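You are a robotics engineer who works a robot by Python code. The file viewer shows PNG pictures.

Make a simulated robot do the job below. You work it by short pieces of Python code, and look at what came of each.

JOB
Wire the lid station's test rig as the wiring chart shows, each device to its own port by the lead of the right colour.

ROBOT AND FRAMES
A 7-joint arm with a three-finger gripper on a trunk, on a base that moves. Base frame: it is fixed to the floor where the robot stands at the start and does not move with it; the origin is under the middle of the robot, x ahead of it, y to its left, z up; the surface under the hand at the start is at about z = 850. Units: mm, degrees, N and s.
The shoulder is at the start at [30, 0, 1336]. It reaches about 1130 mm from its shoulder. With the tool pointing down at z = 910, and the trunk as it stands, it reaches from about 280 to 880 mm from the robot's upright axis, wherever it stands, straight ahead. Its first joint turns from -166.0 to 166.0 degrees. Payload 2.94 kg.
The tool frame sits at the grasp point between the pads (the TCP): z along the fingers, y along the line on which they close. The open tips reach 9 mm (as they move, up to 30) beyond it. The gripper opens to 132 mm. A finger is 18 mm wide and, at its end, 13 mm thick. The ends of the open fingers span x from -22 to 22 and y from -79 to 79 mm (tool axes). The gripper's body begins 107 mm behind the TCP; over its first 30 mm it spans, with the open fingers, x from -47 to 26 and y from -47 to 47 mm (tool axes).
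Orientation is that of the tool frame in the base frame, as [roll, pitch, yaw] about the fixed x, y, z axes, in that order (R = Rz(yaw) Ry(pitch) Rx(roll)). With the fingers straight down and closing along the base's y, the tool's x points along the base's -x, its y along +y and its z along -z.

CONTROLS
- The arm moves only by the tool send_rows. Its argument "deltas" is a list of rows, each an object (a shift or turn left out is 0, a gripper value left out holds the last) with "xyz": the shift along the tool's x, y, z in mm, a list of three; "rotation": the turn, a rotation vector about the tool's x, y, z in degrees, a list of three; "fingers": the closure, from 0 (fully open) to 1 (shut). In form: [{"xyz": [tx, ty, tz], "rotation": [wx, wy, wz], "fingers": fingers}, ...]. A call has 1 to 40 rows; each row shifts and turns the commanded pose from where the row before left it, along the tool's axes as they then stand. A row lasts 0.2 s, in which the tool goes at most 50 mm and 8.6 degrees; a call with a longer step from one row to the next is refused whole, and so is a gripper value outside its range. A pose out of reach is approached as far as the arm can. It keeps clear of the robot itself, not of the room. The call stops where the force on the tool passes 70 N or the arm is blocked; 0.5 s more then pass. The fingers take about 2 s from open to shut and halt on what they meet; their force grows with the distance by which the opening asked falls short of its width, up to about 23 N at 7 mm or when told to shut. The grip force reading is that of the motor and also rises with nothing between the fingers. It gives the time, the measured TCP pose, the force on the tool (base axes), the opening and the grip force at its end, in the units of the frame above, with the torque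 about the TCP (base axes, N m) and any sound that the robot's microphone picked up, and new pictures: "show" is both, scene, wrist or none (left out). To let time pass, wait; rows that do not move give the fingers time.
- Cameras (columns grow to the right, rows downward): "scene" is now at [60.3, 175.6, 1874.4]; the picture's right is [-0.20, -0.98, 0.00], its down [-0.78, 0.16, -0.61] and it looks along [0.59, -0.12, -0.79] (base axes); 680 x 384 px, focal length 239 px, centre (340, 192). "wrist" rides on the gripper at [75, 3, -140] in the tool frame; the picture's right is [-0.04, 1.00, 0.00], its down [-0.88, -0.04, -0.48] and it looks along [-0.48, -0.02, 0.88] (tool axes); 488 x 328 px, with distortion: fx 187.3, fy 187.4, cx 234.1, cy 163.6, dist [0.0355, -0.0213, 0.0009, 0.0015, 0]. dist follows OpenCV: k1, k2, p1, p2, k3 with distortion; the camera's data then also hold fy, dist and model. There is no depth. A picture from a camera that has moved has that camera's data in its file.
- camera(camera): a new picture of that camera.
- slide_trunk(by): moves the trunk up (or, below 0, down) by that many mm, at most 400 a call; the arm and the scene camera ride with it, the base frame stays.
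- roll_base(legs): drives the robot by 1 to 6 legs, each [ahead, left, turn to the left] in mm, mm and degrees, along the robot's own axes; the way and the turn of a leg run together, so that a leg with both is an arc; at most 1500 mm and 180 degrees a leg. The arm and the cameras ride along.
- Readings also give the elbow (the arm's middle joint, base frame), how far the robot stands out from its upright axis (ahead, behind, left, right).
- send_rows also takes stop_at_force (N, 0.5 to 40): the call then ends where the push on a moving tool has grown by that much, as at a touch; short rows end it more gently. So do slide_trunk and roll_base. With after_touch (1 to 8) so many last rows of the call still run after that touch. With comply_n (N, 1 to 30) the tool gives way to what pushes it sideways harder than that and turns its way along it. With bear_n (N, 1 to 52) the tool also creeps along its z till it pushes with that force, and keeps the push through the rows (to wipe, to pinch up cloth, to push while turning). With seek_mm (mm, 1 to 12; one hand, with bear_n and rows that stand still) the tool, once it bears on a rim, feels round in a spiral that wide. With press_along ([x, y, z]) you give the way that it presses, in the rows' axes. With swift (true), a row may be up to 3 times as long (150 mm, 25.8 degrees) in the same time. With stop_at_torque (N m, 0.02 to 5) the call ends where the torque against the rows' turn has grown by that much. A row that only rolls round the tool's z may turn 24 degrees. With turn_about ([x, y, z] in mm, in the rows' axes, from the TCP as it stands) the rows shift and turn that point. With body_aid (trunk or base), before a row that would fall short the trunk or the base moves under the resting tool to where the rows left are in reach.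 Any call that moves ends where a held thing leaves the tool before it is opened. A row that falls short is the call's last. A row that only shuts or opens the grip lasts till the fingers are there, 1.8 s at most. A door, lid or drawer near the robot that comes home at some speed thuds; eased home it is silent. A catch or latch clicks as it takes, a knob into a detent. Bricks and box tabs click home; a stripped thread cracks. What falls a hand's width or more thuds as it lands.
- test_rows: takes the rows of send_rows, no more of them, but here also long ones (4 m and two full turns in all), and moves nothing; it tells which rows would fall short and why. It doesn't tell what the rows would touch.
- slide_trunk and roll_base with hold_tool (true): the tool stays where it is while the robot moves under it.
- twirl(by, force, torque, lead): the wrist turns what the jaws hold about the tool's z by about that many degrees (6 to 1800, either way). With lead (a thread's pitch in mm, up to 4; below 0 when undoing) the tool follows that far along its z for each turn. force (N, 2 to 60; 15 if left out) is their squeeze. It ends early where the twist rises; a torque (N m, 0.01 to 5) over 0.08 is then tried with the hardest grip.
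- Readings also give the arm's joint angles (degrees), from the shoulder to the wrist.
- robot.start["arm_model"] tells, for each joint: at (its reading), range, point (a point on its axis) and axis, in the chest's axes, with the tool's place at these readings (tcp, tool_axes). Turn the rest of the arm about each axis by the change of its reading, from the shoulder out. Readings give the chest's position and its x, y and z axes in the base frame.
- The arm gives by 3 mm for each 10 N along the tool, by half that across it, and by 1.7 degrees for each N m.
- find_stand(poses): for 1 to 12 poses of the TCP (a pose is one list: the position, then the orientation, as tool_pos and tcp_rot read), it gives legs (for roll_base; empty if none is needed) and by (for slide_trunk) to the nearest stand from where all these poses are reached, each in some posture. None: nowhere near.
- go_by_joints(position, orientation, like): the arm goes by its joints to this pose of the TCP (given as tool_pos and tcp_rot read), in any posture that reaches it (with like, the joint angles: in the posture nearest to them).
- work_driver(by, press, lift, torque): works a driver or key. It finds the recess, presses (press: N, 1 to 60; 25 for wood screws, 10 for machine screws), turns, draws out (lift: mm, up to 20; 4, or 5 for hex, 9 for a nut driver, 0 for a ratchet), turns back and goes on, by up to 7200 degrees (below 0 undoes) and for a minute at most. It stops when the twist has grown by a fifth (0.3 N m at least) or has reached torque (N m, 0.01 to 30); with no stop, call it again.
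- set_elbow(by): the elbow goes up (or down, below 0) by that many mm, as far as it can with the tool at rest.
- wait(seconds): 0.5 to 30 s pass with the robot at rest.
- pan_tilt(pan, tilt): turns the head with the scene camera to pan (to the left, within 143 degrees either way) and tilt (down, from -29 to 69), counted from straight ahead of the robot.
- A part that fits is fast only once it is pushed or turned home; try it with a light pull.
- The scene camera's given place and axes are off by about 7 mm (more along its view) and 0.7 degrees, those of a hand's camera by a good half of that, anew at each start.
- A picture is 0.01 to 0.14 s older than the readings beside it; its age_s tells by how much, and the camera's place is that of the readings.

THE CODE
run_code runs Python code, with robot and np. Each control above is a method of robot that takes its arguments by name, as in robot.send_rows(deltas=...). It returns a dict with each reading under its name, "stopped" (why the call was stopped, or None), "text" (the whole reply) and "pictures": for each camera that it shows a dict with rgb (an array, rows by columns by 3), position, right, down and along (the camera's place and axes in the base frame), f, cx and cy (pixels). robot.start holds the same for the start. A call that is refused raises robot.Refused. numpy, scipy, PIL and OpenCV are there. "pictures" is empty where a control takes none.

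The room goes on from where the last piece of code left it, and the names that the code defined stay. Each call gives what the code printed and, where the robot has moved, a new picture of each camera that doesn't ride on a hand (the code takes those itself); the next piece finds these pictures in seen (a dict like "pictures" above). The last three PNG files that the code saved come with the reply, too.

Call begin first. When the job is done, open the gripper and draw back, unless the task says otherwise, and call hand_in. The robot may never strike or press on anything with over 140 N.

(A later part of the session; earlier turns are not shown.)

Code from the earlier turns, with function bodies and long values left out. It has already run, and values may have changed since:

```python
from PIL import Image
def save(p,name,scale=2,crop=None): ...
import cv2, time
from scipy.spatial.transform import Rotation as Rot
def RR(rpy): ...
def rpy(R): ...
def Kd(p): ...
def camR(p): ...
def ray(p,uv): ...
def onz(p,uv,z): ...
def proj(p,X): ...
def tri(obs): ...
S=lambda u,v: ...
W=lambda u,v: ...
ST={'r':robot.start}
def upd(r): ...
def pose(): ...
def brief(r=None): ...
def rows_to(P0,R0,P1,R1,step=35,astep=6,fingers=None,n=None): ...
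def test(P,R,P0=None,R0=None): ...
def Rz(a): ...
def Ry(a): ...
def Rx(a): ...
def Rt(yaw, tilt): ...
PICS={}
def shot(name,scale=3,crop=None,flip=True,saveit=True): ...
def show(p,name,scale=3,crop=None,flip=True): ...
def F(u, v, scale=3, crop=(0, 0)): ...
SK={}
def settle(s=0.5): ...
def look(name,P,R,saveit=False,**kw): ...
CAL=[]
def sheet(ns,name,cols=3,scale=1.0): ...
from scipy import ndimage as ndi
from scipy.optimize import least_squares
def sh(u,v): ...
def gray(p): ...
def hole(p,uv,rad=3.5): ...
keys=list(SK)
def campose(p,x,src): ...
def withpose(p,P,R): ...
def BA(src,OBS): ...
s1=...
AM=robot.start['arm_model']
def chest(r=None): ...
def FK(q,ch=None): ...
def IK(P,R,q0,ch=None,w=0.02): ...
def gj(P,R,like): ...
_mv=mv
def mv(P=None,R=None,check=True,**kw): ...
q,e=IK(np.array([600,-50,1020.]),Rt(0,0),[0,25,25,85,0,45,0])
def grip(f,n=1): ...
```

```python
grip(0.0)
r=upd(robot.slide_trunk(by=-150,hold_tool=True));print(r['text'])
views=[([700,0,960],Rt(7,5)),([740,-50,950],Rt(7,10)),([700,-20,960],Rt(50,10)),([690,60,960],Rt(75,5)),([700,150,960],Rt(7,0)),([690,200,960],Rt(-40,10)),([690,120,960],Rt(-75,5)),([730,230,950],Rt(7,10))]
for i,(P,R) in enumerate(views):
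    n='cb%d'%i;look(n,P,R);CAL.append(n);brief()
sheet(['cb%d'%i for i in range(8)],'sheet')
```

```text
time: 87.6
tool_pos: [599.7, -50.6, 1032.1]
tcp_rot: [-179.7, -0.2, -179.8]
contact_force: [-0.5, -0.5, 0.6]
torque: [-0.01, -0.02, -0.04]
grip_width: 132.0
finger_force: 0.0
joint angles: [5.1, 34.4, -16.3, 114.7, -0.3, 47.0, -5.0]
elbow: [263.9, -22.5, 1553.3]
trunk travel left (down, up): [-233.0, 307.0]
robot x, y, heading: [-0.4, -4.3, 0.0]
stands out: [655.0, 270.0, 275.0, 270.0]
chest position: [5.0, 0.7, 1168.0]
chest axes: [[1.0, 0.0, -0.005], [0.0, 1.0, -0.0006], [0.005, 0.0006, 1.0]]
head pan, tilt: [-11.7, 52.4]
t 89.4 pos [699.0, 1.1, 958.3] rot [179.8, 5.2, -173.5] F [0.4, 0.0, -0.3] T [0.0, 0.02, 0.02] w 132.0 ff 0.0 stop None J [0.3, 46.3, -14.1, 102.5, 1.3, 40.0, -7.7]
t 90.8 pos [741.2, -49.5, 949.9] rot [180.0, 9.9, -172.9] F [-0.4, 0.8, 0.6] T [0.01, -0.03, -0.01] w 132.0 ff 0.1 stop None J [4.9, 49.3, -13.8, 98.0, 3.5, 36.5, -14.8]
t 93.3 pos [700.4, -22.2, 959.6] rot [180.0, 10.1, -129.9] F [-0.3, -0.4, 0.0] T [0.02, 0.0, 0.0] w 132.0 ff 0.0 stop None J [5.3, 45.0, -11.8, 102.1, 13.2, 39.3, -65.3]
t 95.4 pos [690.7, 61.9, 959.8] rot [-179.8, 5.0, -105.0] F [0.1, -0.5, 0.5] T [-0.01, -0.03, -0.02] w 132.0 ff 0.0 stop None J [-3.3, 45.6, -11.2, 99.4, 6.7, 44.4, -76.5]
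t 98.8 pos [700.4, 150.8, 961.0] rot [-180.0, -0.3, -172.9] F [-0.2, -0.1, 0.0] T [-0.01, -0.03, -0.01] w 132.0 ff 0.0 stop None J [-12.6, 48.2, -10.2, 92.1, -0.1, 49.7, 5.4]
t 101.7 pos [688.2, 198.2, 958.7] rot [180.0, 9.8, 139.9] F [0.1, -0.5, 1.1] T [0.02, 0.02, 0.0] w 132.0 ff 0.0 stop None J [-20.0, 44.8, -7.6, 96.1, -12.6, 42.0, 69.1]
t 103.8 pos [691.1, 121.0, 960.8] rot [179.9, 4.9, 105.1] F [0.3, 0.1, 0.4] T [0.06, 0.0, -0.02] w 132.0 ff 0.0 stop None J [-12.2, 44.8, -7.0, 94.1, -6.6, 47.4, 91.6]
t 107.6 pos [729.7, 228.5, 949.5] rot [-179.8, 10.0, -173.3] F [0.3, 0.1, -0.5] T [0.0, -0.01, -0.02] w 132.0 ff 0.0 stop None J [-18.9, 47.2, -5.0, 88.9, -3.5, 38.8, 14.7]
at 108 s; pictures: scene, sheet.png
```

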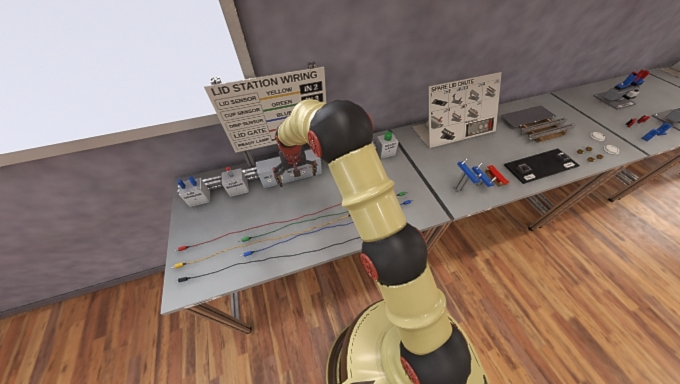

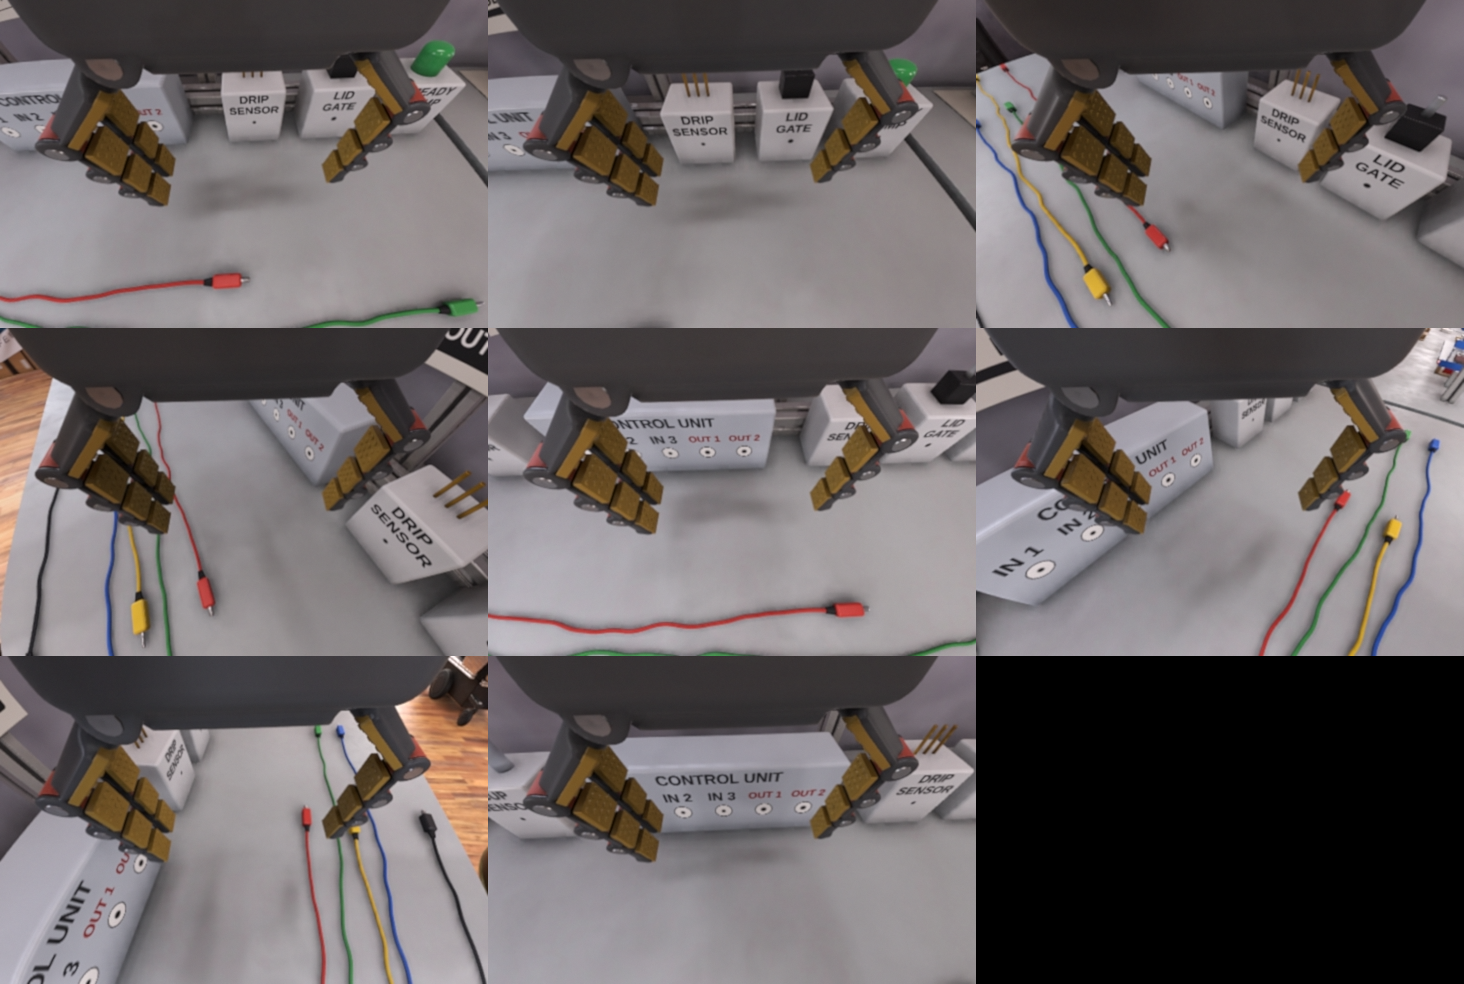

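```python
CAL+=['pl0','pl1','pl2'] if 'pl0' not in CAL else []
Pm0=np.mean([PICS[n]['tR'].T@(PICS[n]['position']-PICS[n]['tp']) for n in CAL],0)
Rm0=Rot.from_matrix(np.array([PICS[n]['tR'].T@camR(PICS[n]) for n in CAL])).mean().as_matrix()
print(Pm0,rpy(Rm0))
def toolpose(p,w=0.5):
    Rc=Rot.from_matrix(camR(p)).as_matrix()@Rm0.T
    R=Rot.from_matrix(np.array([Rc,p['tR']])).mean([w,1-w]).as_matrix()
    Pc=np.array(p['position'])-R@Pm0
    return w*Pc+(1-w)*p['tp'],R
def detect(x):
    OBS=[]
    for n in CAL:
        p=withpose(PICS[n],*campose(PICS[n],x,'cam'))
        for k,X in SK.items():
            if (X-p['position'])@p['along']<50 or np.linalg.norm(X-p['position'])>450: continue
            uv=proj(p,X)[0];h=hole(p,uv,2.8)
            if h is not None: OBS.append((n,k,h))
    return OBS
OBS=detect(s1.x);print(len(OBS))
def fproj(p,c):
    a=c[:,0]/c[:,2];b=c[:,1]/c[:,2];r2=a*a+b*b;k1,k2,p1,p2,_=p['dist'];s=1+k1*r2+k2*r2*r2
    return np.stack([p['f']*(a*s+2*p1*a*b+p2*(r2+2*a*a))+p['cx'],p['fy']*(b*s+p1*(r2+2*b*b)+2*p2*a*b)+p['cy']],1)
def BA2(OBS,w,sp=0.45,sr=0.08,spx=0.15):
    TP=[toolpose(PICS[n],w) for n in CAL];N=len(CAL)
    TPp=np.array([t[0] for t in TP]);TPR=np.array([t[1] for t in TP])
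    vi=np.array([CAL.index(o[0]) for o in OBS]);ki=np.array([keys.index(o[1]) for o in OBS]);H=np.array([o[2] for o in OBS])
    def f(x):
        Pm=x[:3];Rm=Rm0@Rot.from_rotvec(np.radians(x[3:6])).as_matrix();X=x[6:36].reshape(-1,3);d=x[36:].reshape(N,6)
        R=TPR@Rot.from_rotvec(np.radians(d[:,3:]*sr)).as_matrix();P=TPp+d[:,:3]*sp
        Cp=P+R@Pm;CR=R@Rm
        c=np.einsum('nij,ni->nj',CR[vi],X[ki]-Cp[vi])
        return np.concatenate([((fproj(PICS[CAL[0]],c)-H)/spx).ravel(),d.ravel()])
    x0=np.concatenate([Pm0,np.zeros(3)]+[SK[k] for k in keys]+[np.zeros(6*N)])
    s=least_squares(f,x0,loss='soft_l1',f_scale=2)
    sd=np.sqrt(np.diag(np.linalg.inv(s.jac.T@s.jac)))
    print('w',w,'cost',s.cost,'px med',np.median(abs(s.fun[:2*len(OBS)]))*spx,'d rms',s.x[36:].reshape(N,6).std(0),'\n mount',s.x[:6],'sd',sd[:6]);return s
for w in (0.01,0.5,0.99): s3=BA2(OBS,w);print(s3.x[6:36].reshape(-1,3).T)
```

```text
[  75.69    3.06 -140.57] [-28.4    0.    92.48]
132
w 0.01 cost 83.88527777189697 px med 0.02340495338038551 d rms [1.03 1.34 1.01 0.58 0.35 0.56] 
 mount [  69.06    0.56 -142.48   -0.34   -0.22    0.43] sd [0.37 0.33 0.52 0.07 0.05 0.03]
[[ 785.95  791.94  797.9   804.    809.78  826.54  839.93  853.62  769.25  747.  ]
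 [ 357.29  305.55  253.83  202.12  150.47    5.41 -113.91 -233.33  502.66  670.58]
 [ 895.31  895.34  895.37  895.33  895.36  895.33  895.58  895.5   895.23  897.23]]
w 0.5 cost 56.37076496861084 px med 0.021204826154104243 d rms [0.73 0.93 0.63 0.47 0.3  0.53] 
 mount [  69.56    0.2  -142.44   -0.37   -0.25    0.43] sd [0.36 0.33 0.48 0.07 0.04 0.03]
[[ 785.52  791.48  797.44  803.56  809.35  825.97  839.15  852.83  768.92  747.66]
 [ 356.6   304.9   253.21  201.52  149.85    4.82 -114.32 -233.52  501.94  670.28]
 [ 895.22  895.26  895.27  895.21  895.24  895.31  895.76  895.67  895.11  896.61]]
w 0.99 cost 81.99003030730016 px med 0.02485461295047031 d rms [0.98 1.03 1.13 0.66 0.5  0.65] 
 mount [  70.04   -0.14 -142.46   -0.38   -0.29    0.44] sd [0.37 0.35 0.49 0.07 0.04 0.03]
[[ 785.12  791.03  796.96  803.08  808.86  825.31  838.29  851.89  768.68  746.82]
 [ 355.97  304.29  252.6   200.91  149.24    4.25 -114.69 -233.67  501.38  669.32]
 [ 895.12  895.18  895.19  895.12  895.15  895.35  895.97  895.89  894.96  896.91]]
at 108 s; pictures: none, as the robot has not moved
```

```python
s3=BA2(OBS,0.5)
PM=s3.x[:3].copy();RM=Rm0@Rot.from_rotvec(np.radians(s3.x[3:6])).as_matrix()
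for i,k in enumerate(keys): SK[k]=s3.x[6+3*i:9+3*i].copy()
def cal(p):
    if isinstance(p,str): p=PICS[p]
    P,R=toolpose(p);q=withpose(p,P+R@PM,R@RM);q['TP']=P;q['TR']=R;return q
TC=withpose(PICS['cal0'],PM,RM)   # camera in the tool frame
def onplane(p,uv,n,d):
    o,v=ray(p,uv);n=np.array(n,float);return o+v*(d-o@n)/(v@n)
c=(140,60)
print('rear pad corner',onplane(TC,F(500,741,5,c),[1,0,0],22),'single',onplane(TC,F(597,665,5,c),[1,0,0],9))
print('closed',onplane(TC,F(553,733,5,c),[1,0,0],22))
print('open',onplane(TC,F(503,615),[1,0,0],22),onplane(TC,F(982,546),[1,0,0],9),onplane(TC,F(517,528),[1,0,0],-4))
print('open by y',onplane(TC,F(503,615),[0,1,0],66),onplane(TC,F(982,546),[0,1,0],-66),onplane(TC,F(517,528),[0,1,0],66),onplane(TC,F(525,476),[0,1,0],66),onplane(TC,F(967,495),[0,1,0],-66),onplane(TC,F(512,558),[0,1,0],66))
# close looks at plugs
look('pr0',[640,15,905],Rt(7,0),False);brief();show(PICS['pr0'],'pr0',6,(130,170,370,328))
look('pr1',[690,0,895],Rt(7,25),False);brief();show(PICS['pr1'],'pr1',6,(130,170,370,328))
```

```text
w 0.5 cost 56.37076496861084 px med 0.021204826154104243 d rms [0.73 0.93 0.63 0.47 0.3  0.53] 
 mount [  69.56    0.2  -142.44   -0.37   -0.25    0.43] sd [0.36 0.33 0.48 0.07 0.04 0.03]
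rear pad corner [22.    9.85 27.45] single [ 9.   -8.75 25.76]
closed [22.    0.11 24.09]
open [22.   66.59  6.83] [  9.   -66.75   6.66] [-4.   67.15  7.36]
open by y [22.42 66.    5.49] [  9.67 -66.     5.  ] [-2.74 66.    4.79] [-19.65  66.     4.18] [ -7.31 -66.     6.02] [ 6.42 66.    4.92]
t 110.5 pos [642.9, 16.4, 906.8] rot [-180.0, 0.2, -172.6] F [-0.2, -0.5, -0.2] T [0.01, 0.01, -0.03] w 132.0 ff 0.0 stop None J [-1.5, 39.8, 1.4, 101.5, 0.1, 36.9, -6.1]
t 113.1 pos [688.7, -0.2, 893.4] rot [-180.0, 24.5, -173.0] F [0.8, 0.9, -0.3] T [0.0, 0.0, -0.02] w 132.0 ff 0.2 stop None J [1.6, 30.4, 17.2, 103.5, 39.0, 5.6, -46.7]
at 113 s; pictures: scene, pr0.png, pr1.png
```

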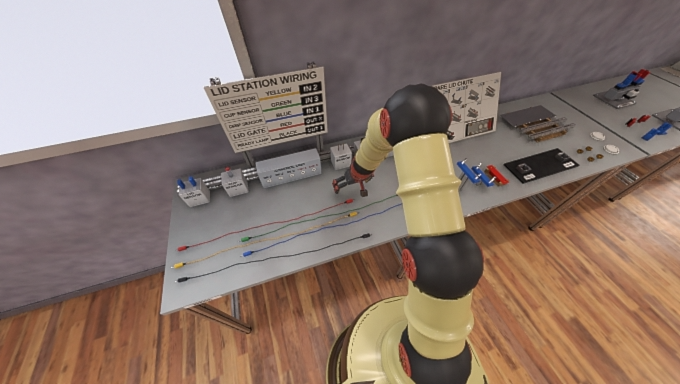

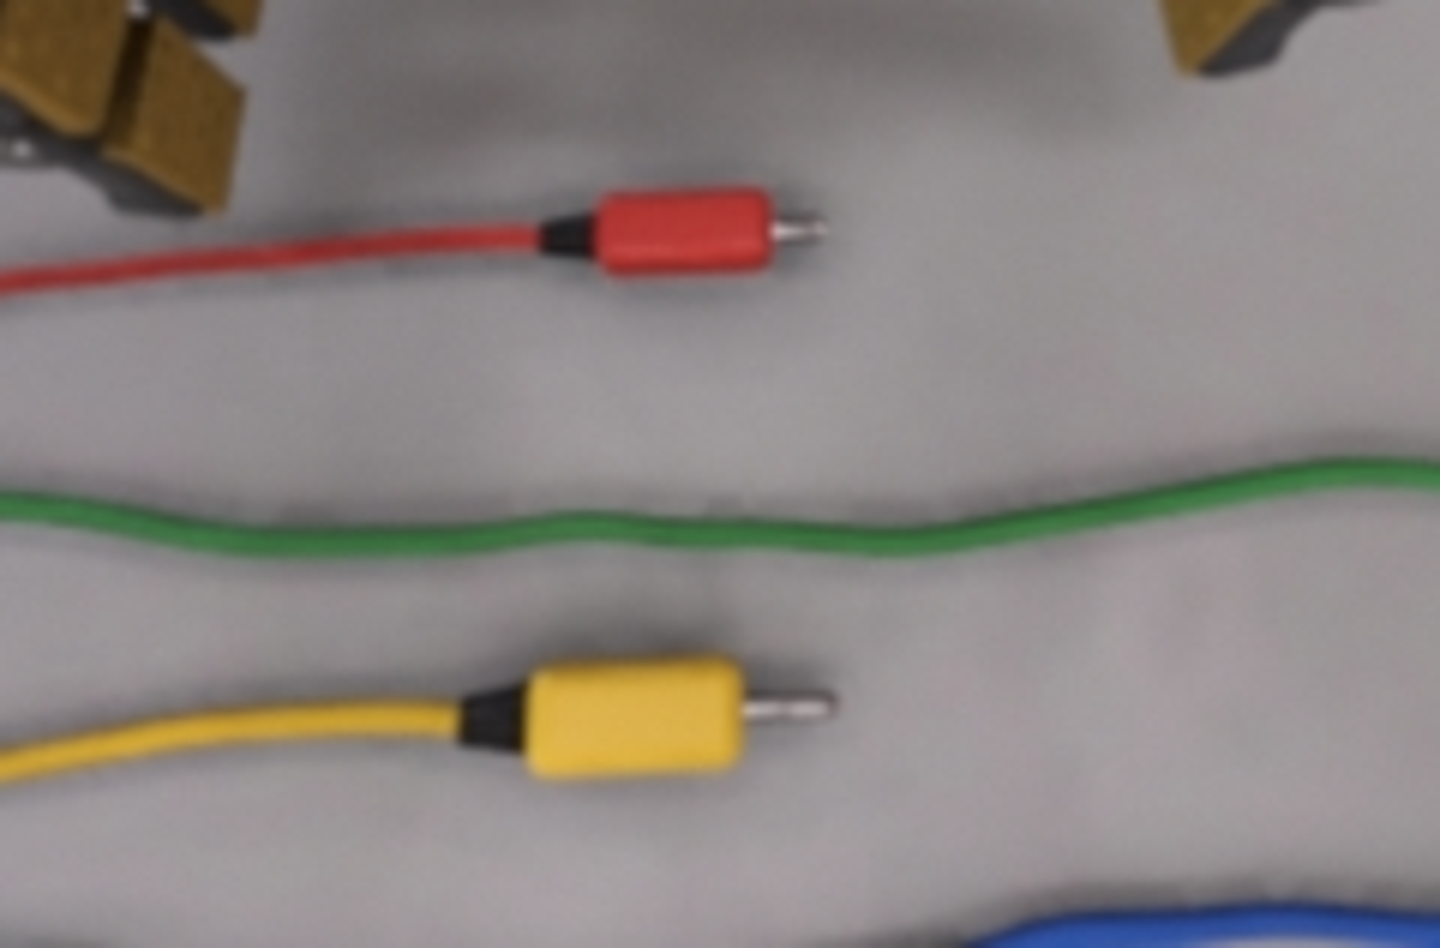

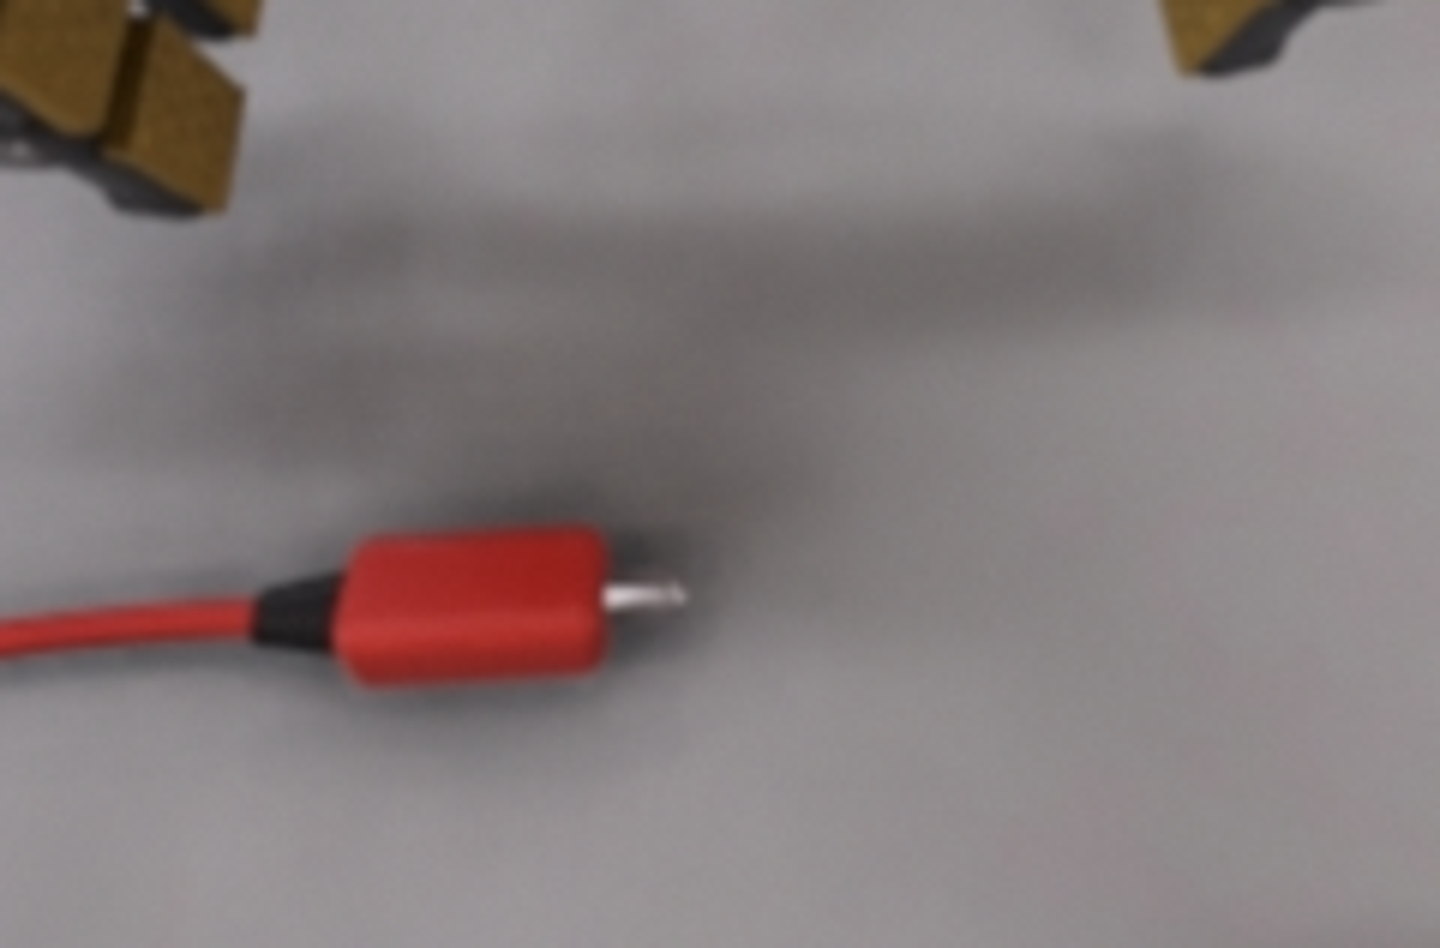

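```python
c=(130,170);A=cal('pr0');B=cal('pr1')
for nm,a,b in [('tip',(828,229),(688,593)),('pinbase',(771,231),(606,597)),('reliefend',(540,238),(253,619))]:
    print(nm,tri([(A,F(*a,6,c)),(B,F(*b,6,c))]))
z=857
for nm,a in dict(rt=(828,229),rb=(771,231),rrear=(596,235),rrel=(540,238),rl=(685,188),rr=(685,273),yt=(838,703),yb=(743,708),yrear=(526,721),yrel=(460,722),yl=(635,658),yr=(635,776)).items():
    print(nm,onz(A,F(*a,6,c),z))
for nm,a in dict(far=(480,531),near=(480,681),ridge=(480,622)).items():
    print(nm,[onz(B,F(*a,6,c),zz) for zz in (850,857,864)])
# table height from the foot of the boxes
p=cal('cal10');nrm=np.array([np.cos(np.radians(6.58)),np.sin(np.radians(6.58)),0]);dface=SK['IN3']@nrm
print([round(SK[k]@nrm-dface,1) for k in keys])
for a in [(800,585),(200,615),(1310,556),(760,345),(1380,362)]: print(onplane(p,F(*a),nrm,dface))
```

```text
tip (array([625.29,  -2.72, 864.66]), [array([ 0.4, -0.4]), array([-0.6,  0.6])])
pinbase (array([624.59,   6.52, 863.77]), [array([ 0.3, -0.3]), array([-0.4,  0.4])])
reliefend (array([620.12,  44.47, 864.27]), [array([ 0.4, -0.5]), array([-0.7,  0.9])])
rt [627.87  -3.52 857.  ]
rb [626.76   6.25 857.  ]
rrear [623.77  36.17 857.  ]
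rrel [622.54  45.65 857.  ]
rl [633.18  21.79 857.  ]
rr [618.51  20.27 857.  ]
yt [560.27  -7.65 857.  ]
yb [558.64   5.76 857.  ]
yrear [554.83  36.13 857.  ]
yrel [554.04  45.36 857.  ]
yl [563.42  21.77 857.  ]
yr [549.75  20.03 857.  ]
far [array([637.25,  26.59, 850.  ]), array([633.87,  24.57, 857.  ]), array([630.48,  22.55, 864.  ])]
near [array([620.3 ,  22.04, 850.  ]), array([617.74,  20.24, 857.  ]), array([615.17,  18.44, 864.  ])]
ridge [array([626.56,  23.72, 850.  ]), array([623.69,  21.84, 857.  ]), array([620.83,  19.96, 864.  ])]
[np.float64(0.0), np.float64(0.0), np.float64(0.0), np.float64(0.2), np.float64(-0.0), np.float64(-0.1), np.float64(-0.7), np.float64(-0.7), np.float64(0.2), np.float64(-1.7)]
[798.88 240.76 853.07]
[768.66 502.75 853.52]
[825.55   9.55 855.39]
[797.21 255.23 961.54]
[824.59  17.87 944.58]
at 113 s; pictures: none, as the robot has not moved
```

```python
def cmask(p,col):
    a=np.asarray(p['rgb']).astype(float);r,g,b=a[...,0],a[...,1],a[...,2];s=r+g+b+20
    if col=='red': return (r-np.maximum(g,b))/s
    if col=='green': return (g-np.maximum(r,b))/s
    if col=='blue': return (b-np.maximum(r,g))/s
    if col=='yellow': return (np.minimum(r,g)-b)/s
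def blobc(p,col,X,rad=22):
    uv=proj(p,X)[0];m=cmask(p,col)
    Y,Xx=np.mgrid[:328,:488];dist=np.linalg.norm(X-p['position'])
    m=m*((Xx-uv[0])**2+(Y-uv[1])**2<(rad*187/dist*1.25)**2)
    b=m>0.4*m.max();b=ndi.binary_opening(b,np.ones((3,3)));l,n=ndi.label(b)
    i=1+np.argmax(ndi.sum(b,l,range(1,n+1)));cy,cx=ndi.center_of_mass(l==i);return np.array([cx,cy])
for col,X,ns in [('red',[624,21,858],['cb0','cb2','cb3','cb4','cb6','pr0','pr1','pl0','pl1','pl2','cal9']),('yellow',[556,21,858],['cb2','cb3','cb5','pr0','pl2','g50'])]:
    X=np.array(X,float);print(tri([(cal(n),blobc(cal(n),col,X)) for n in ns]))
print('chart corners',tri([(cal('cu1'),F(477,411)),(cal('cu2'),F(408,286)),(cal('chart1'),F(467,941))]),tri([(cal('cu1'),F(1029,389)),(cal('cu2'),F(1067,262)),(cal('chart1'),F(1112,900))]),tri([(cal('cu1'),F(1029,389)),(cal('cu2'),F(1067,262))])[0]@nrm-dface)
```

```text
(array([624.95,  22.1 , 858.3 ]), [array([-0.2,  0.2]), array([0.1, 0.9]), array([ 0.6, -0.3]), array([-0.4, -0.2]), array([-0.1, -0.2]), array([ 0.7, -0.1]), array([-1.3,  0.1]), array([-0.1, -0.2]), array([-0.6,  0.5]), array([-0.1,  0.5]), array([ 0.3, -0.5])])
(array([556.53,  21.37, 858.35]), [array([0.1, 1.1]), array([ 0.9, -0.7]), array([ 0.1, -0.4]), array([ 0.2, -0.2]), array([-0.6,  0.5]), array([-0.4,  0.2])])
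chart corners (array([ 883.86,  470.86, 1000.16]), [array([ 3.2, -0.2]), array([-2. ,  0.2]), array([-1.7, -0. ])]) (array([ 929.43,   57.82, 1001.41]), [array([ 0.5, -0.5]), array([-0.2,  0.2]), array([-0.3,  0.5])]) 116.67256434172748
at 113 s; pictures: none, as the robot has not moved
```

```python
mv([600,0,1000],Rt(7,5),fingers=0.5)
r=upd(robot.roll_base(legs=[[50,130,0]]));print(r['text'])
HEAD=6.58
look('chk0',[720,220,960],Rt(HEAD,5),True,fingers=0.0);brief()
def sockres(name,rad=4):
    p=cal(name);out={}
    for k,X in SK.items():
        if (X-p['position'])@p['along']<50 or np.linalg.norm(X-p['position'])>400: continue
        uv=proj(p,X)[0];h=hole(p,uv,rad)
        if h is not None: out[k]=(h,h-uv)
    return out
print(sockres('chk0'))
```

```text
t 114.5 pos [596.5, -1.5, 998.5] rot [180.0, 5.6, -172.8] F [-0.4, -0.4, -0.3] T [-0.01, 0.02, -0.01] w 65.7 ff 0.0 stop None J [0.6, 26.8, -1.8, 114.0, 1.6, 35.1, -9.0]
time: 116.3
tool_pos: [648.1, 129.6, 996.9]
tcp_rot: [179.9, 5.3, -172.9]
contact_force: [0.0, 0.9, -0.4]
torque: [-0.02, 0.0, -0.02]
grip_width: 65.7
finger_force: 0.1
joint angles: [0.5, 26.9, -1.8, 113.9, 1.5, 35.3, -8.8]
elbow: [313.0, 126.8, 1554.9]
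trunk travel left (down, up): [-233.0, 307.0]
robot x, y, heading: [51.7, 127.3, -0.0]
stands out: [635.0, 293.0, 277.0, 270.0]
chest position: [55.9, 130.0, 1168.6]
chest axes: [[1.0, -0.0002, -0.0051], [0.0002, 1.0, -0.0016], [0.0051, 0.0016, 1.0]]
head pan, tilt: [-11.7, 52.4]
t 119.1 pos [720.5, 217.3, 964.3] rot [-179.9, 5.4, -173.5] F [-0.3, -0.1, -1.1] T [-0.01, 0.0, 0.02] w 132.0 ff 0.0 stop None J [-8.0, 37.3, -2.0, 101.1, -0.2, 38.0, 1.7]
{'IN2': (array([296.38, 175.96]), array([-0.13, -0.12])), 'IN3': (array([258.44, 177.58]), array([-0.09, -0.12])), 'OUT1': (array([221.15, 179.32]), array([-0.07, -0.09])), 'OUT2': (array([184.24, 181.02]), array([-0.05,  0.02])), 'DRIP': (array([ 81.28, 186.  ]), array([-0.05,  0.17])), 'CUP': (array([446.56, 169.38]), array([-0.3 , -0.39]))}
at 119 s; pictures: scene, chk0.png
```

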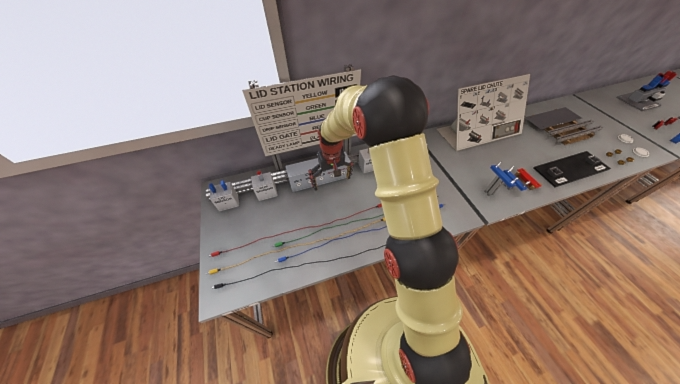

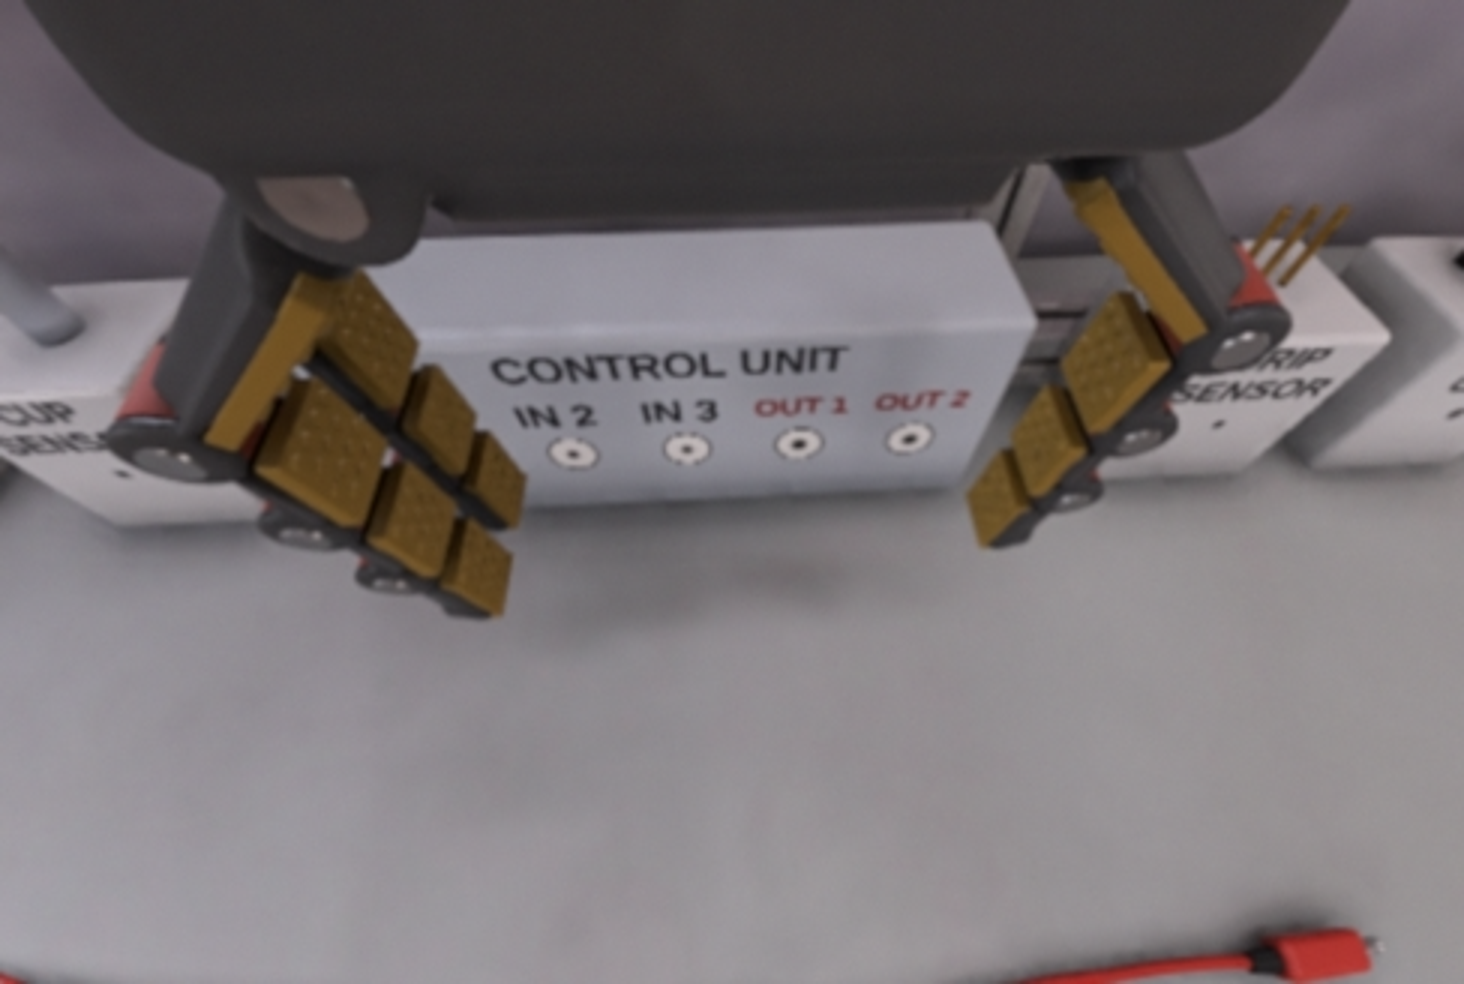

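```python
def meas(name='tmp',s=0.5):
    settle(s);p=shot(name,saveit=False);return toolpose(p)
def rel(dP=(0,0,0),dRv=(0,0,0),n=1,fingers=None,tail=0,**kw):
    "shift / turn given in base axes"
    R=pose()[1];row={'xyz':[float(v) for v in R.T@np.array(dP,float)/n],'rotation':[float(v) for v in R.T@np.array(dRv,float)/n]}
    if fingers is not None: row['fingers']=float(fingers)
    return upd(robot.send_rows(deltas=[row]*n+[{}]*tail,**kw))
def fine(P,R,tol=0.6,atol=0.35,it=4,name='tmp',verbose=False):
    for i in range(it+1):
        a,b=meas(name);e=np.array(P)-a;er=np.degrees(Rot.from_matrix(R@b.T).as_rotvec())
        if verbose: print(' err',e,er)
        if (np.abs(e).max()<tol and np.abs(er).max()<atol) or i==it: return a,b
        assert np.linalg.norm(e)<15 and np.linalg.norm(er)<6
        rel(e,er)
TILT=5
R=Rt(HEAD-90,TILT)
mv([690,60,950],R,fingers=0.89)
mv([690,60,895],R)
fine([690,60,890],R,verbose=True)
r=rel([0,0,-20],n=20,stop_at_force=3);print(r['text'])
print(meas());print(ST['r']['text'])
rel([0,0,2]);print(meas()[0],ST['r']['mean force'])
rel([0,0,30]);
```

```text
t 123.3 pos [689.3, 60.9, 947.1] rot [180.0, 4.9, 96.5] F [0.3, -0.5, 0.2] T [0.04, 0.02, 0.02] w 14.4 ff 0.1 stop None J [4.4, 35.9, 1.6, 101.6, -7.4, 39.9, 84.7]
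t 124.1 pos [689.9, 59.2, 897.0] rot [-179.7, 4.8, 96.5] F [0.2, -1.0, -0.7] T [0.0, -0.03, 0.04] w 14.4 ff 0.1 stop None J [4.4, 39.5, 3.8, 100.3, -8.1, 35.6, 85.7]
 err [-0.24  1.51 -5.92] [-0.13 -0.24  0.05]
 err [ 0.26 -1.79 -1.01] [-0.14 -0.21  0.09]
 err [-0.4  -0.55 -0.22] [-0.1   0.23  0.08]
time: 129.4
tool_pos: [691.1, 60.9, 879.1]
tcp_rot: [179.8, 4.9, 96.5]
contact_force: [-0.4, 1.0, 1.2]
torque: [0.06, -0.03, -0.02]
grip_width: 14.4
finger_force: 0.0
joint angles: [4.3, 40.5, 4.7, 100.1, -8.7, 33.5, 86.4]
elbow: [409.7, 103.7, 1466.1]
joints allow a turn about the tool's z of: [80.0, -260.0]
trunk travel left (down, up): [-233.0, 307.0]
robot x, y, heading: [51.6, 127.1, -0.0]
stands out: [691.0, 293.0, 275.0, 270.0]
chest position: [57.1, 129.6, 1168.3]
chest axes: [[1.0, -0.0004, -0.0057], [0.0004, 1.0, -0.0006], [0.0057, 0.0006, 1.0]]
head pan, tilt: [-11.7, 52.4]
stopped in row 11: the force on the tool changed by as much as was asked; the commanded pose now lies on the row's line, as far along as the tool got
(array([690.01,  60.09, 879.69]), array([[-0.11,  0.99,  0.01],
       [ 0.99,  0.11, -0.08],
       [-0.09,  0.  , -1.  ]]))
time: 129.9
tool_pos: [690.9, 60.8, 879.1]
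tcp_rot: [179.8, 4.9, 96.5]
contact_force: [-0.1, 1.0, 1.0]
mean force: [0.03, 0.23, 0.57]
torque: [0.04, -0.04, -0.03]
grip_width: 14.4
finger_force: 0.1
joint angles: [4.4, 40.5, 4.7, 100.1, -8.7, 33.5, 86.3]
elbow: [409.7, 103.7, 1466.1]
trunk travel left (down, up): [-233.0, 307.0]
robot x, y, heading: [51.6, 127.1, -0.0]
stands out: [691.0, 293.0, 275.0, 270.0]
chest position: [57.0, 129.6, 1168.3]
chest axes: [[1.0, -0.0004, -0.0056], [0.0004, 1.0, -0.0006], [0.0056, 0.0006, 1.0]]
head pan, tilt: [-11.7, 52.4]
[689.94  59.95 881.65] [0.18, 0.44, 0.43]
at 132 s; pictures: scene
```

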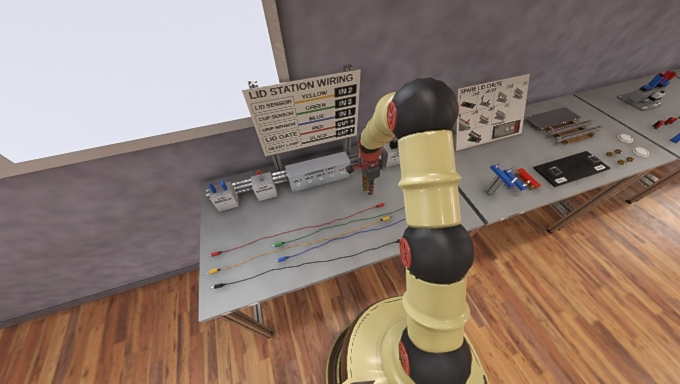

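```python
TILT=3;ZAX=858.
def hv(h): return np.array([np.cos(np.radians(h)),np.sin(np.radians(h)),0.])
def rays(p,uv):
    K,d=Kd(p);n=cv2.undistortPoints(uv.reshape(-1,1,2).astype(float),K,d)[:,0]
    v=np.c_[n,np.ones(len(n))]@camR(p).T;return v/np.linalg.norm(v,axis=1)[:,None]
def sdbox(p,V,C,Rb,half,rr=2.0):
    o=(np.array(p['position'])-C)@Rb;Vb=V@Rb;t0=-(Vb@o)
    t=t0[:,None]+np.linspace(-18,18,49)[None];Q=o+Vb[:,None,:]*t[...,None]
    q=np.abs(Q)-(np.array(half)-rr);return (np.linalg.norm(np.maximum(q,0),axis=2)+np.minimum(q.max(2),0)-rr).min(1)
def sdseg(p,V,A,B,ra,rb):
    s=np.linspace(0,1,15);Q=A+(B-A)*s[:,None]-np.array(p['position'])
    d=np.linalg.norm(np.cross(V[:,None,:],Q[None]),axis=2)-(ra+(rb-ra)*s);return d.min(1)
def feat(p,col):
    a=np.asarray(p['rgb']).astype(float);r,g,b=a[...,0],a[...,1],a[...,2]
    if col=='black': return np.clip(115-a.mean(2),0,60)/60
    m={'red':r-np.maximum(g,b),'green':g-np.maximum(r,b),'blue':b-np.maximum(r,g),'yellow':np.minimum(r,g)-b}[col]
    return m/np.maximum(a.max(2),60)
DIM=[15,7,7]
def fitplug(p,col,C,h,dims=False,z=None,it=2):
    C=np.array(C,float);C[2]=ZAX if z is None else z;m=feat(p,col);D=np.array(DIM,float)
    for _ in range(it):
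        uv0=proj(p,C)[0];sc=np.linalg.norm(C-p['position'])/187;w=int(28/sc)
        Y,X=np.mgrid[max(0,int(uv0[1])-w):min(328,int(uv0[1])+w),max(0,int(uv0[0])-w):min(488,int(uv0[0])+w)]
        uv=np.c_[X.ravel(),Y.ravel()];V=rays(p,uv);a=hv(h)
        ok=(sdbox(p,V,C,Rz(h),D)<5)&(sdseg(p,V,C-15*a,C-32*a,5.5,4)>0.5)
        V=V[ok];y=m[Y.ravel(),X.ravel()][ok]
        def f(x):
            d=D if not dims else np.array([x[5],x[6],x[6]])
            al=1/(1+np.exp(sdbox(p,V,np.array([x[0],x[1],C[2]]),Rz(x[2]),d)/(0.5*sc)))
            return x[3]*al+x[4]-y
        s=least_squares(f,[C[0],C[1],h,np.percentile(y,80),0]+([15,7] if dims else []),x_scale=[1,1,3,.1,.1]+([1,1] if dims else []),diff_step=None)
        C[:2]=s.x[:2];h=s.x[2]
    if dims: print('dims',2*s.x[5:])
    return C,h,np.std(s.fun)/s.x[3]
def overlay(p,name,polys,center,half=(45,40),scale=10):
    "flipped zoom around a 3-d point, with 3-d polylines drawn in"
    uv=np.array([487,327])-proj(p,center)[0];x0=int(np.clip(uv[0]-half[0],0,488-2*half[0]));y0=int(np.clip(uv[1]-half[1],0,328-2*half[1]))
    a=np.asarray(p['rgb'])[::-1,::-1][y0:y0+2*half[1],x0:x0+2*half[0]].astype(np.uint8)
    a=cv2.resize(np.ascontiguousarray(a),None,fx=scale,fy=scale,interpolation=cv2.INTER_CUBIC)
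    for pl in polys:
        q=((np.array([487,327])-proj(p,pl)-[x0,y0]+.5)*scale-.5)
        if len(q)==1: cv2.drawMarker(a,tuple(int(round(v)) for v in q[0]),(0,255,255),cv2.MARKER_CROSS,14,1)
        else: cv2.polylines(a,[np.round(q).astype(np.int32)],False,(255,0,255),1,cv2.LINE_AA)
    if name: Image.fromarray(a).save(name+'.png')
    return a,(x0,y0)
PIN={'red':9.5,'black':9.5,'green':14,'blue':14,'yellow':14}
def plugpolys(C,Rb,col):
    L,Wd,H=DIM;T=lambda pts:C+np.array(pts,float)@Rb.T
    return [T([[L,Wd,H],[L,-Wd,H],[-L,-Wd,H],[-L,Wd,H],[L,Wd,H]]),T([[L+PIN[col],0,0]]),T([[-L-9.5,0,0]])]
for n in ['pr0','pr1','cb0','cb2','cb3']:
    print(n,fitplug(cal(n),'red',[625,22,858],-83,dims=True))
print(fitplug(cal('pr0'),'yellow',[556,21,858],-83,dims=True))
C=np.array([625,22,858.]);h=-83.5
mv(C+[0,0,62]-7*hv(h),Rt(h,TILT),fingers=0.6);meas('h0');p=cal('h0')
C,h,e=fitplug(p,'red',C,h);print(C,h,e)
overlay(p,'ov',plugpolys(C,Rz(h),'red'),C);
```

```text
dims [29.03 12.44]
pr0 (array([625.23,  20.56, 858.  ]), np.float64(-83.42349496356132), np.float64(0.03939446008029773))
dims [28.64 12.51]
pr1 (array([625.26,  22.07, 858.  ]), np.float64(-83.0463126252873), np.float64(0.04935497900319531))
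dims [28.37 13.25]
cb0 (array([624.97,  20.83, 858.  ]), np.float64(-83.59590828982388), np.float64(0.04246751928896606))
dims [26.15 13.14]
cb2 (array([624.69,  20.27, 858.  ]), np.float64(-83.20997607919905), np.float64(0.05351863562592882))
dims [28.17 12.77]
cb3 (array([625.85,  21.79, 858.  ]), np.float64(-84.03042773741375), np.float64(0.039644726969745275))
dims [28.82 13.04]
(array([557.12,  20.04, 858.  ]), np.float64(-83.62473601974638), np.float64(0.04656930602417584))
t 133.2 pos [626.5, 27.5, 921.2] rot [-179.7, 3.3, 96.9] F [0.5, -0.6, 0.0] T [-0.06, -0.01, 0.04] w 52.5 ff 0.1 stop None J [9.0, 31.0, 6.3, 109.2, -6.1, 32.7, 79.2]
[625.85  21.48 858.  ] -83.76656221296514 0.08136526884918667
at 134 s; pictures: scene, ov.png
```

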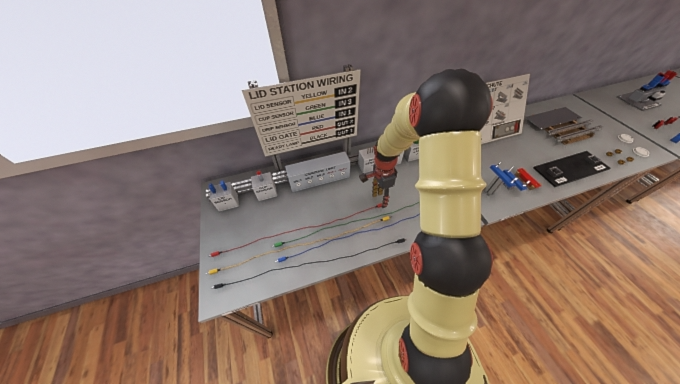

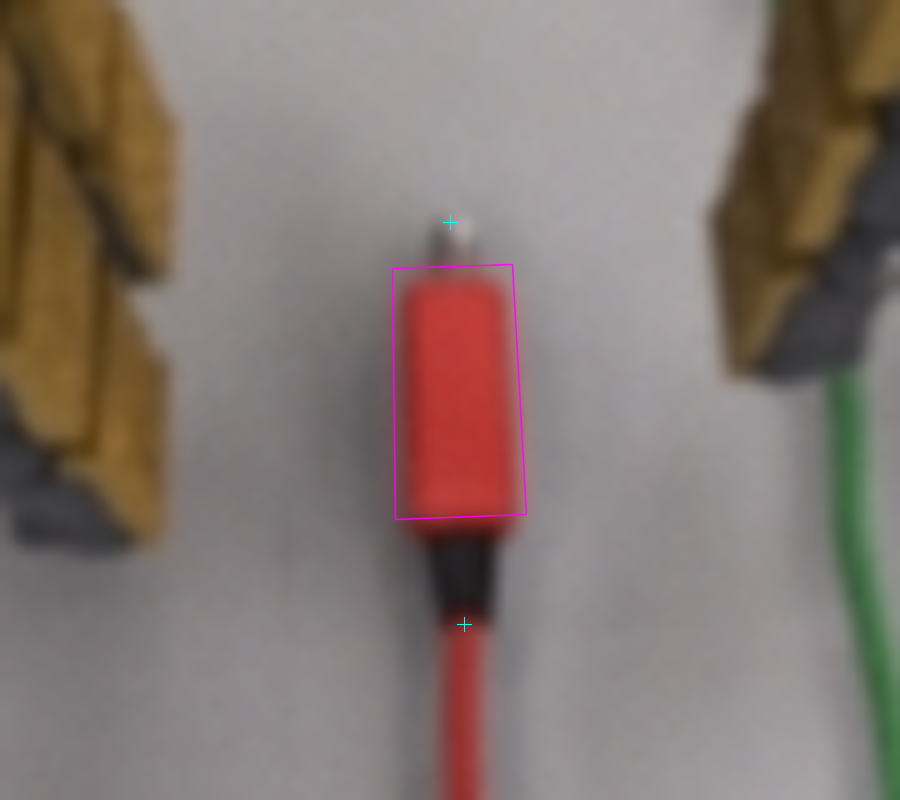

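```python
DIM=[14.7,6.5,6.5];ZAX=857.5;ZG=881.3;BACK=8.0
C,h,e=fitplug(p,'red',C,h);print(C,h,e)
Pg=C-BACK*hv(h);Pg[2]=ZG;Rg=Rt(h,TILT)
grip(0.8)
fine(Pg+[0,0,28],Rg,verbose=True,it=2) if False else None
mv(Pg+[0,0,22],Rg,quiet=True);fine(Pg+[0,0,22],Rg,verbose=True,it=2)
r=rel([0,0,-21],n=7,stop_at_force=4);brief()
fine(Pg,Rg,verbose=True,it=2,name='g0');print(ST['r']['mean force'])
p=cal('g0');C2,h2,e=fitplug(p,'red',C,h);print(C2,h2,e,p['TR'].T@(C2-p['TP']))
overlay(p,'ov',plugpolys(C2,Rz(h2),'red'),C2);
```

```text
[625.93  20.96 857.5 ] -83.7145772402452 0.055987448560842236
 err [0.26 0.07 0.6 ] [ 0.06  0.29 -0.05]
t 137.6 pos [626.8, 28.7, 880.5] rot [179.8, 3.1, 96.3] F [0.0, 0.4, 0.0] T [-0.01, 0.0, -0.02] w 26.4 ff 0.1 stop None J [9.0, 33.9, 8.4, 108.5, -6.1, 28.1, 80.0]
 err [-1.18  0.29  0.29] [ 0.07  0.24 -0.04]
 err [ 1.4  -1.26 -0.1 ] [ 0.07  0.19 -0.01]
 err [0.17 0.04 0.13] [-0.07 -0.37  0.4 ]
[-0.1, 0.05, -0.1]
[625.5   23.59 857.5 ] -82.68883735340751 0.08157087998346907 [-4.12  0.22 23.91]
at 140 s; pictures: scene, ov.png
```

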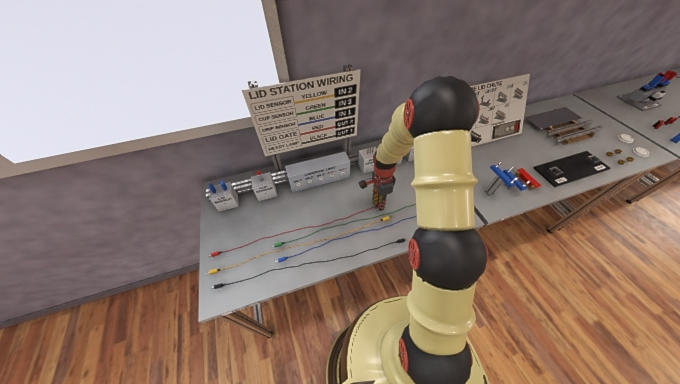

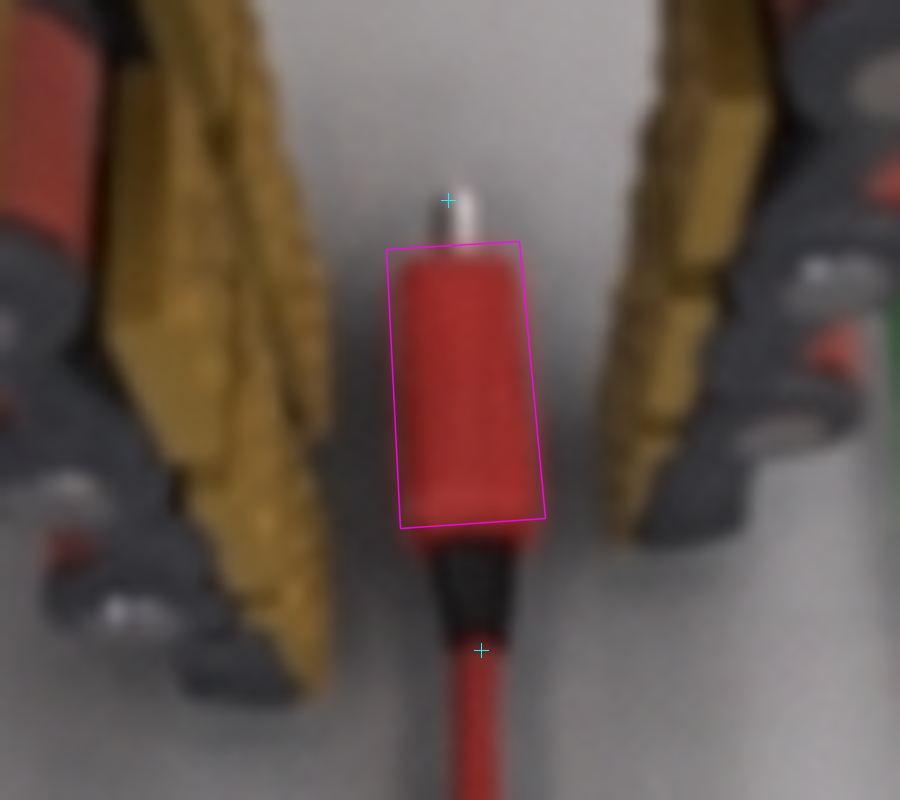

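```python
_,org=overlay(p,None,[],C2)
for nm,a in dict(tip=(458,188),relief=(476,641),front=(460,256),rear=(472,540)).items():
    X=onz(p,F(*a,10,org),ZAX+(0 if nm in('tip','relief') else 6 if nm=='front' else 3));print(nm,X,p['TR'].T@(X-p['TP']))
rel(-2*hv(h));print(meas('g1')[0])
p=cal('g1');C2,h2,e=fitplug(p,'red',C,h);print(C2,h2,e,p['TR'].T@(C2-p['TP']))
a1,_=overlay(p,None,plugpolys(C2,Rz(h2),'red'),C2,half=(35,40))
grip(1.0);print(meas('g2')[0]);brief();print(ST['r']['mean force'])
p=cal('g2');C2,h2,e=fitplug(p,'red',C,h);print(C2,h2,e,p['TR'].T@(C2-p['TP']))
a2,_=overlay(p,None,plugpolys(C2,Rz(h2),'red'),C2,half=(35,40))
Image.fromarray(np.hstack([a1,a2])).save('ov.png')
```

```text
tip [627.65  -2.01 857.5 ] [-29.77  -0.27  25.21]
relief [622.91  46.75 857.5 ] [19.15  0.01 22.74]
front [626.59   9.9  863.5 ] [-18.13  -0.13  18.61]
rear [623.75  38.3  860.5 ] [10.52 -0.03 20.17]
[624.63  30.34 880.9 ]
[625.79  22.13 857.5 ] -82.68581405954103 0.08430513458084839 [-7.08  0.47 23.78]
[624.76  30.61 881.37]
t 142.6 pos [624.6, 31.2, 881.0] rot [-179.6, 3.1, 95.9] F [0.1, -0.7, 0.4] T [0.04, -0.02, -0.01] w 13.2 ff 23.3 stop None J [8.8, 34.0, 8.3, 108.2, -6.0, 29.0, 80.6]
[0.13, 0.14, -0.18]
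[625.81  22.72 857.5 ] -84.7121521243913 0.15406156335173843 [-6.69  0.41 24.26]
at 143 s; pictures: scene, ov.png
```

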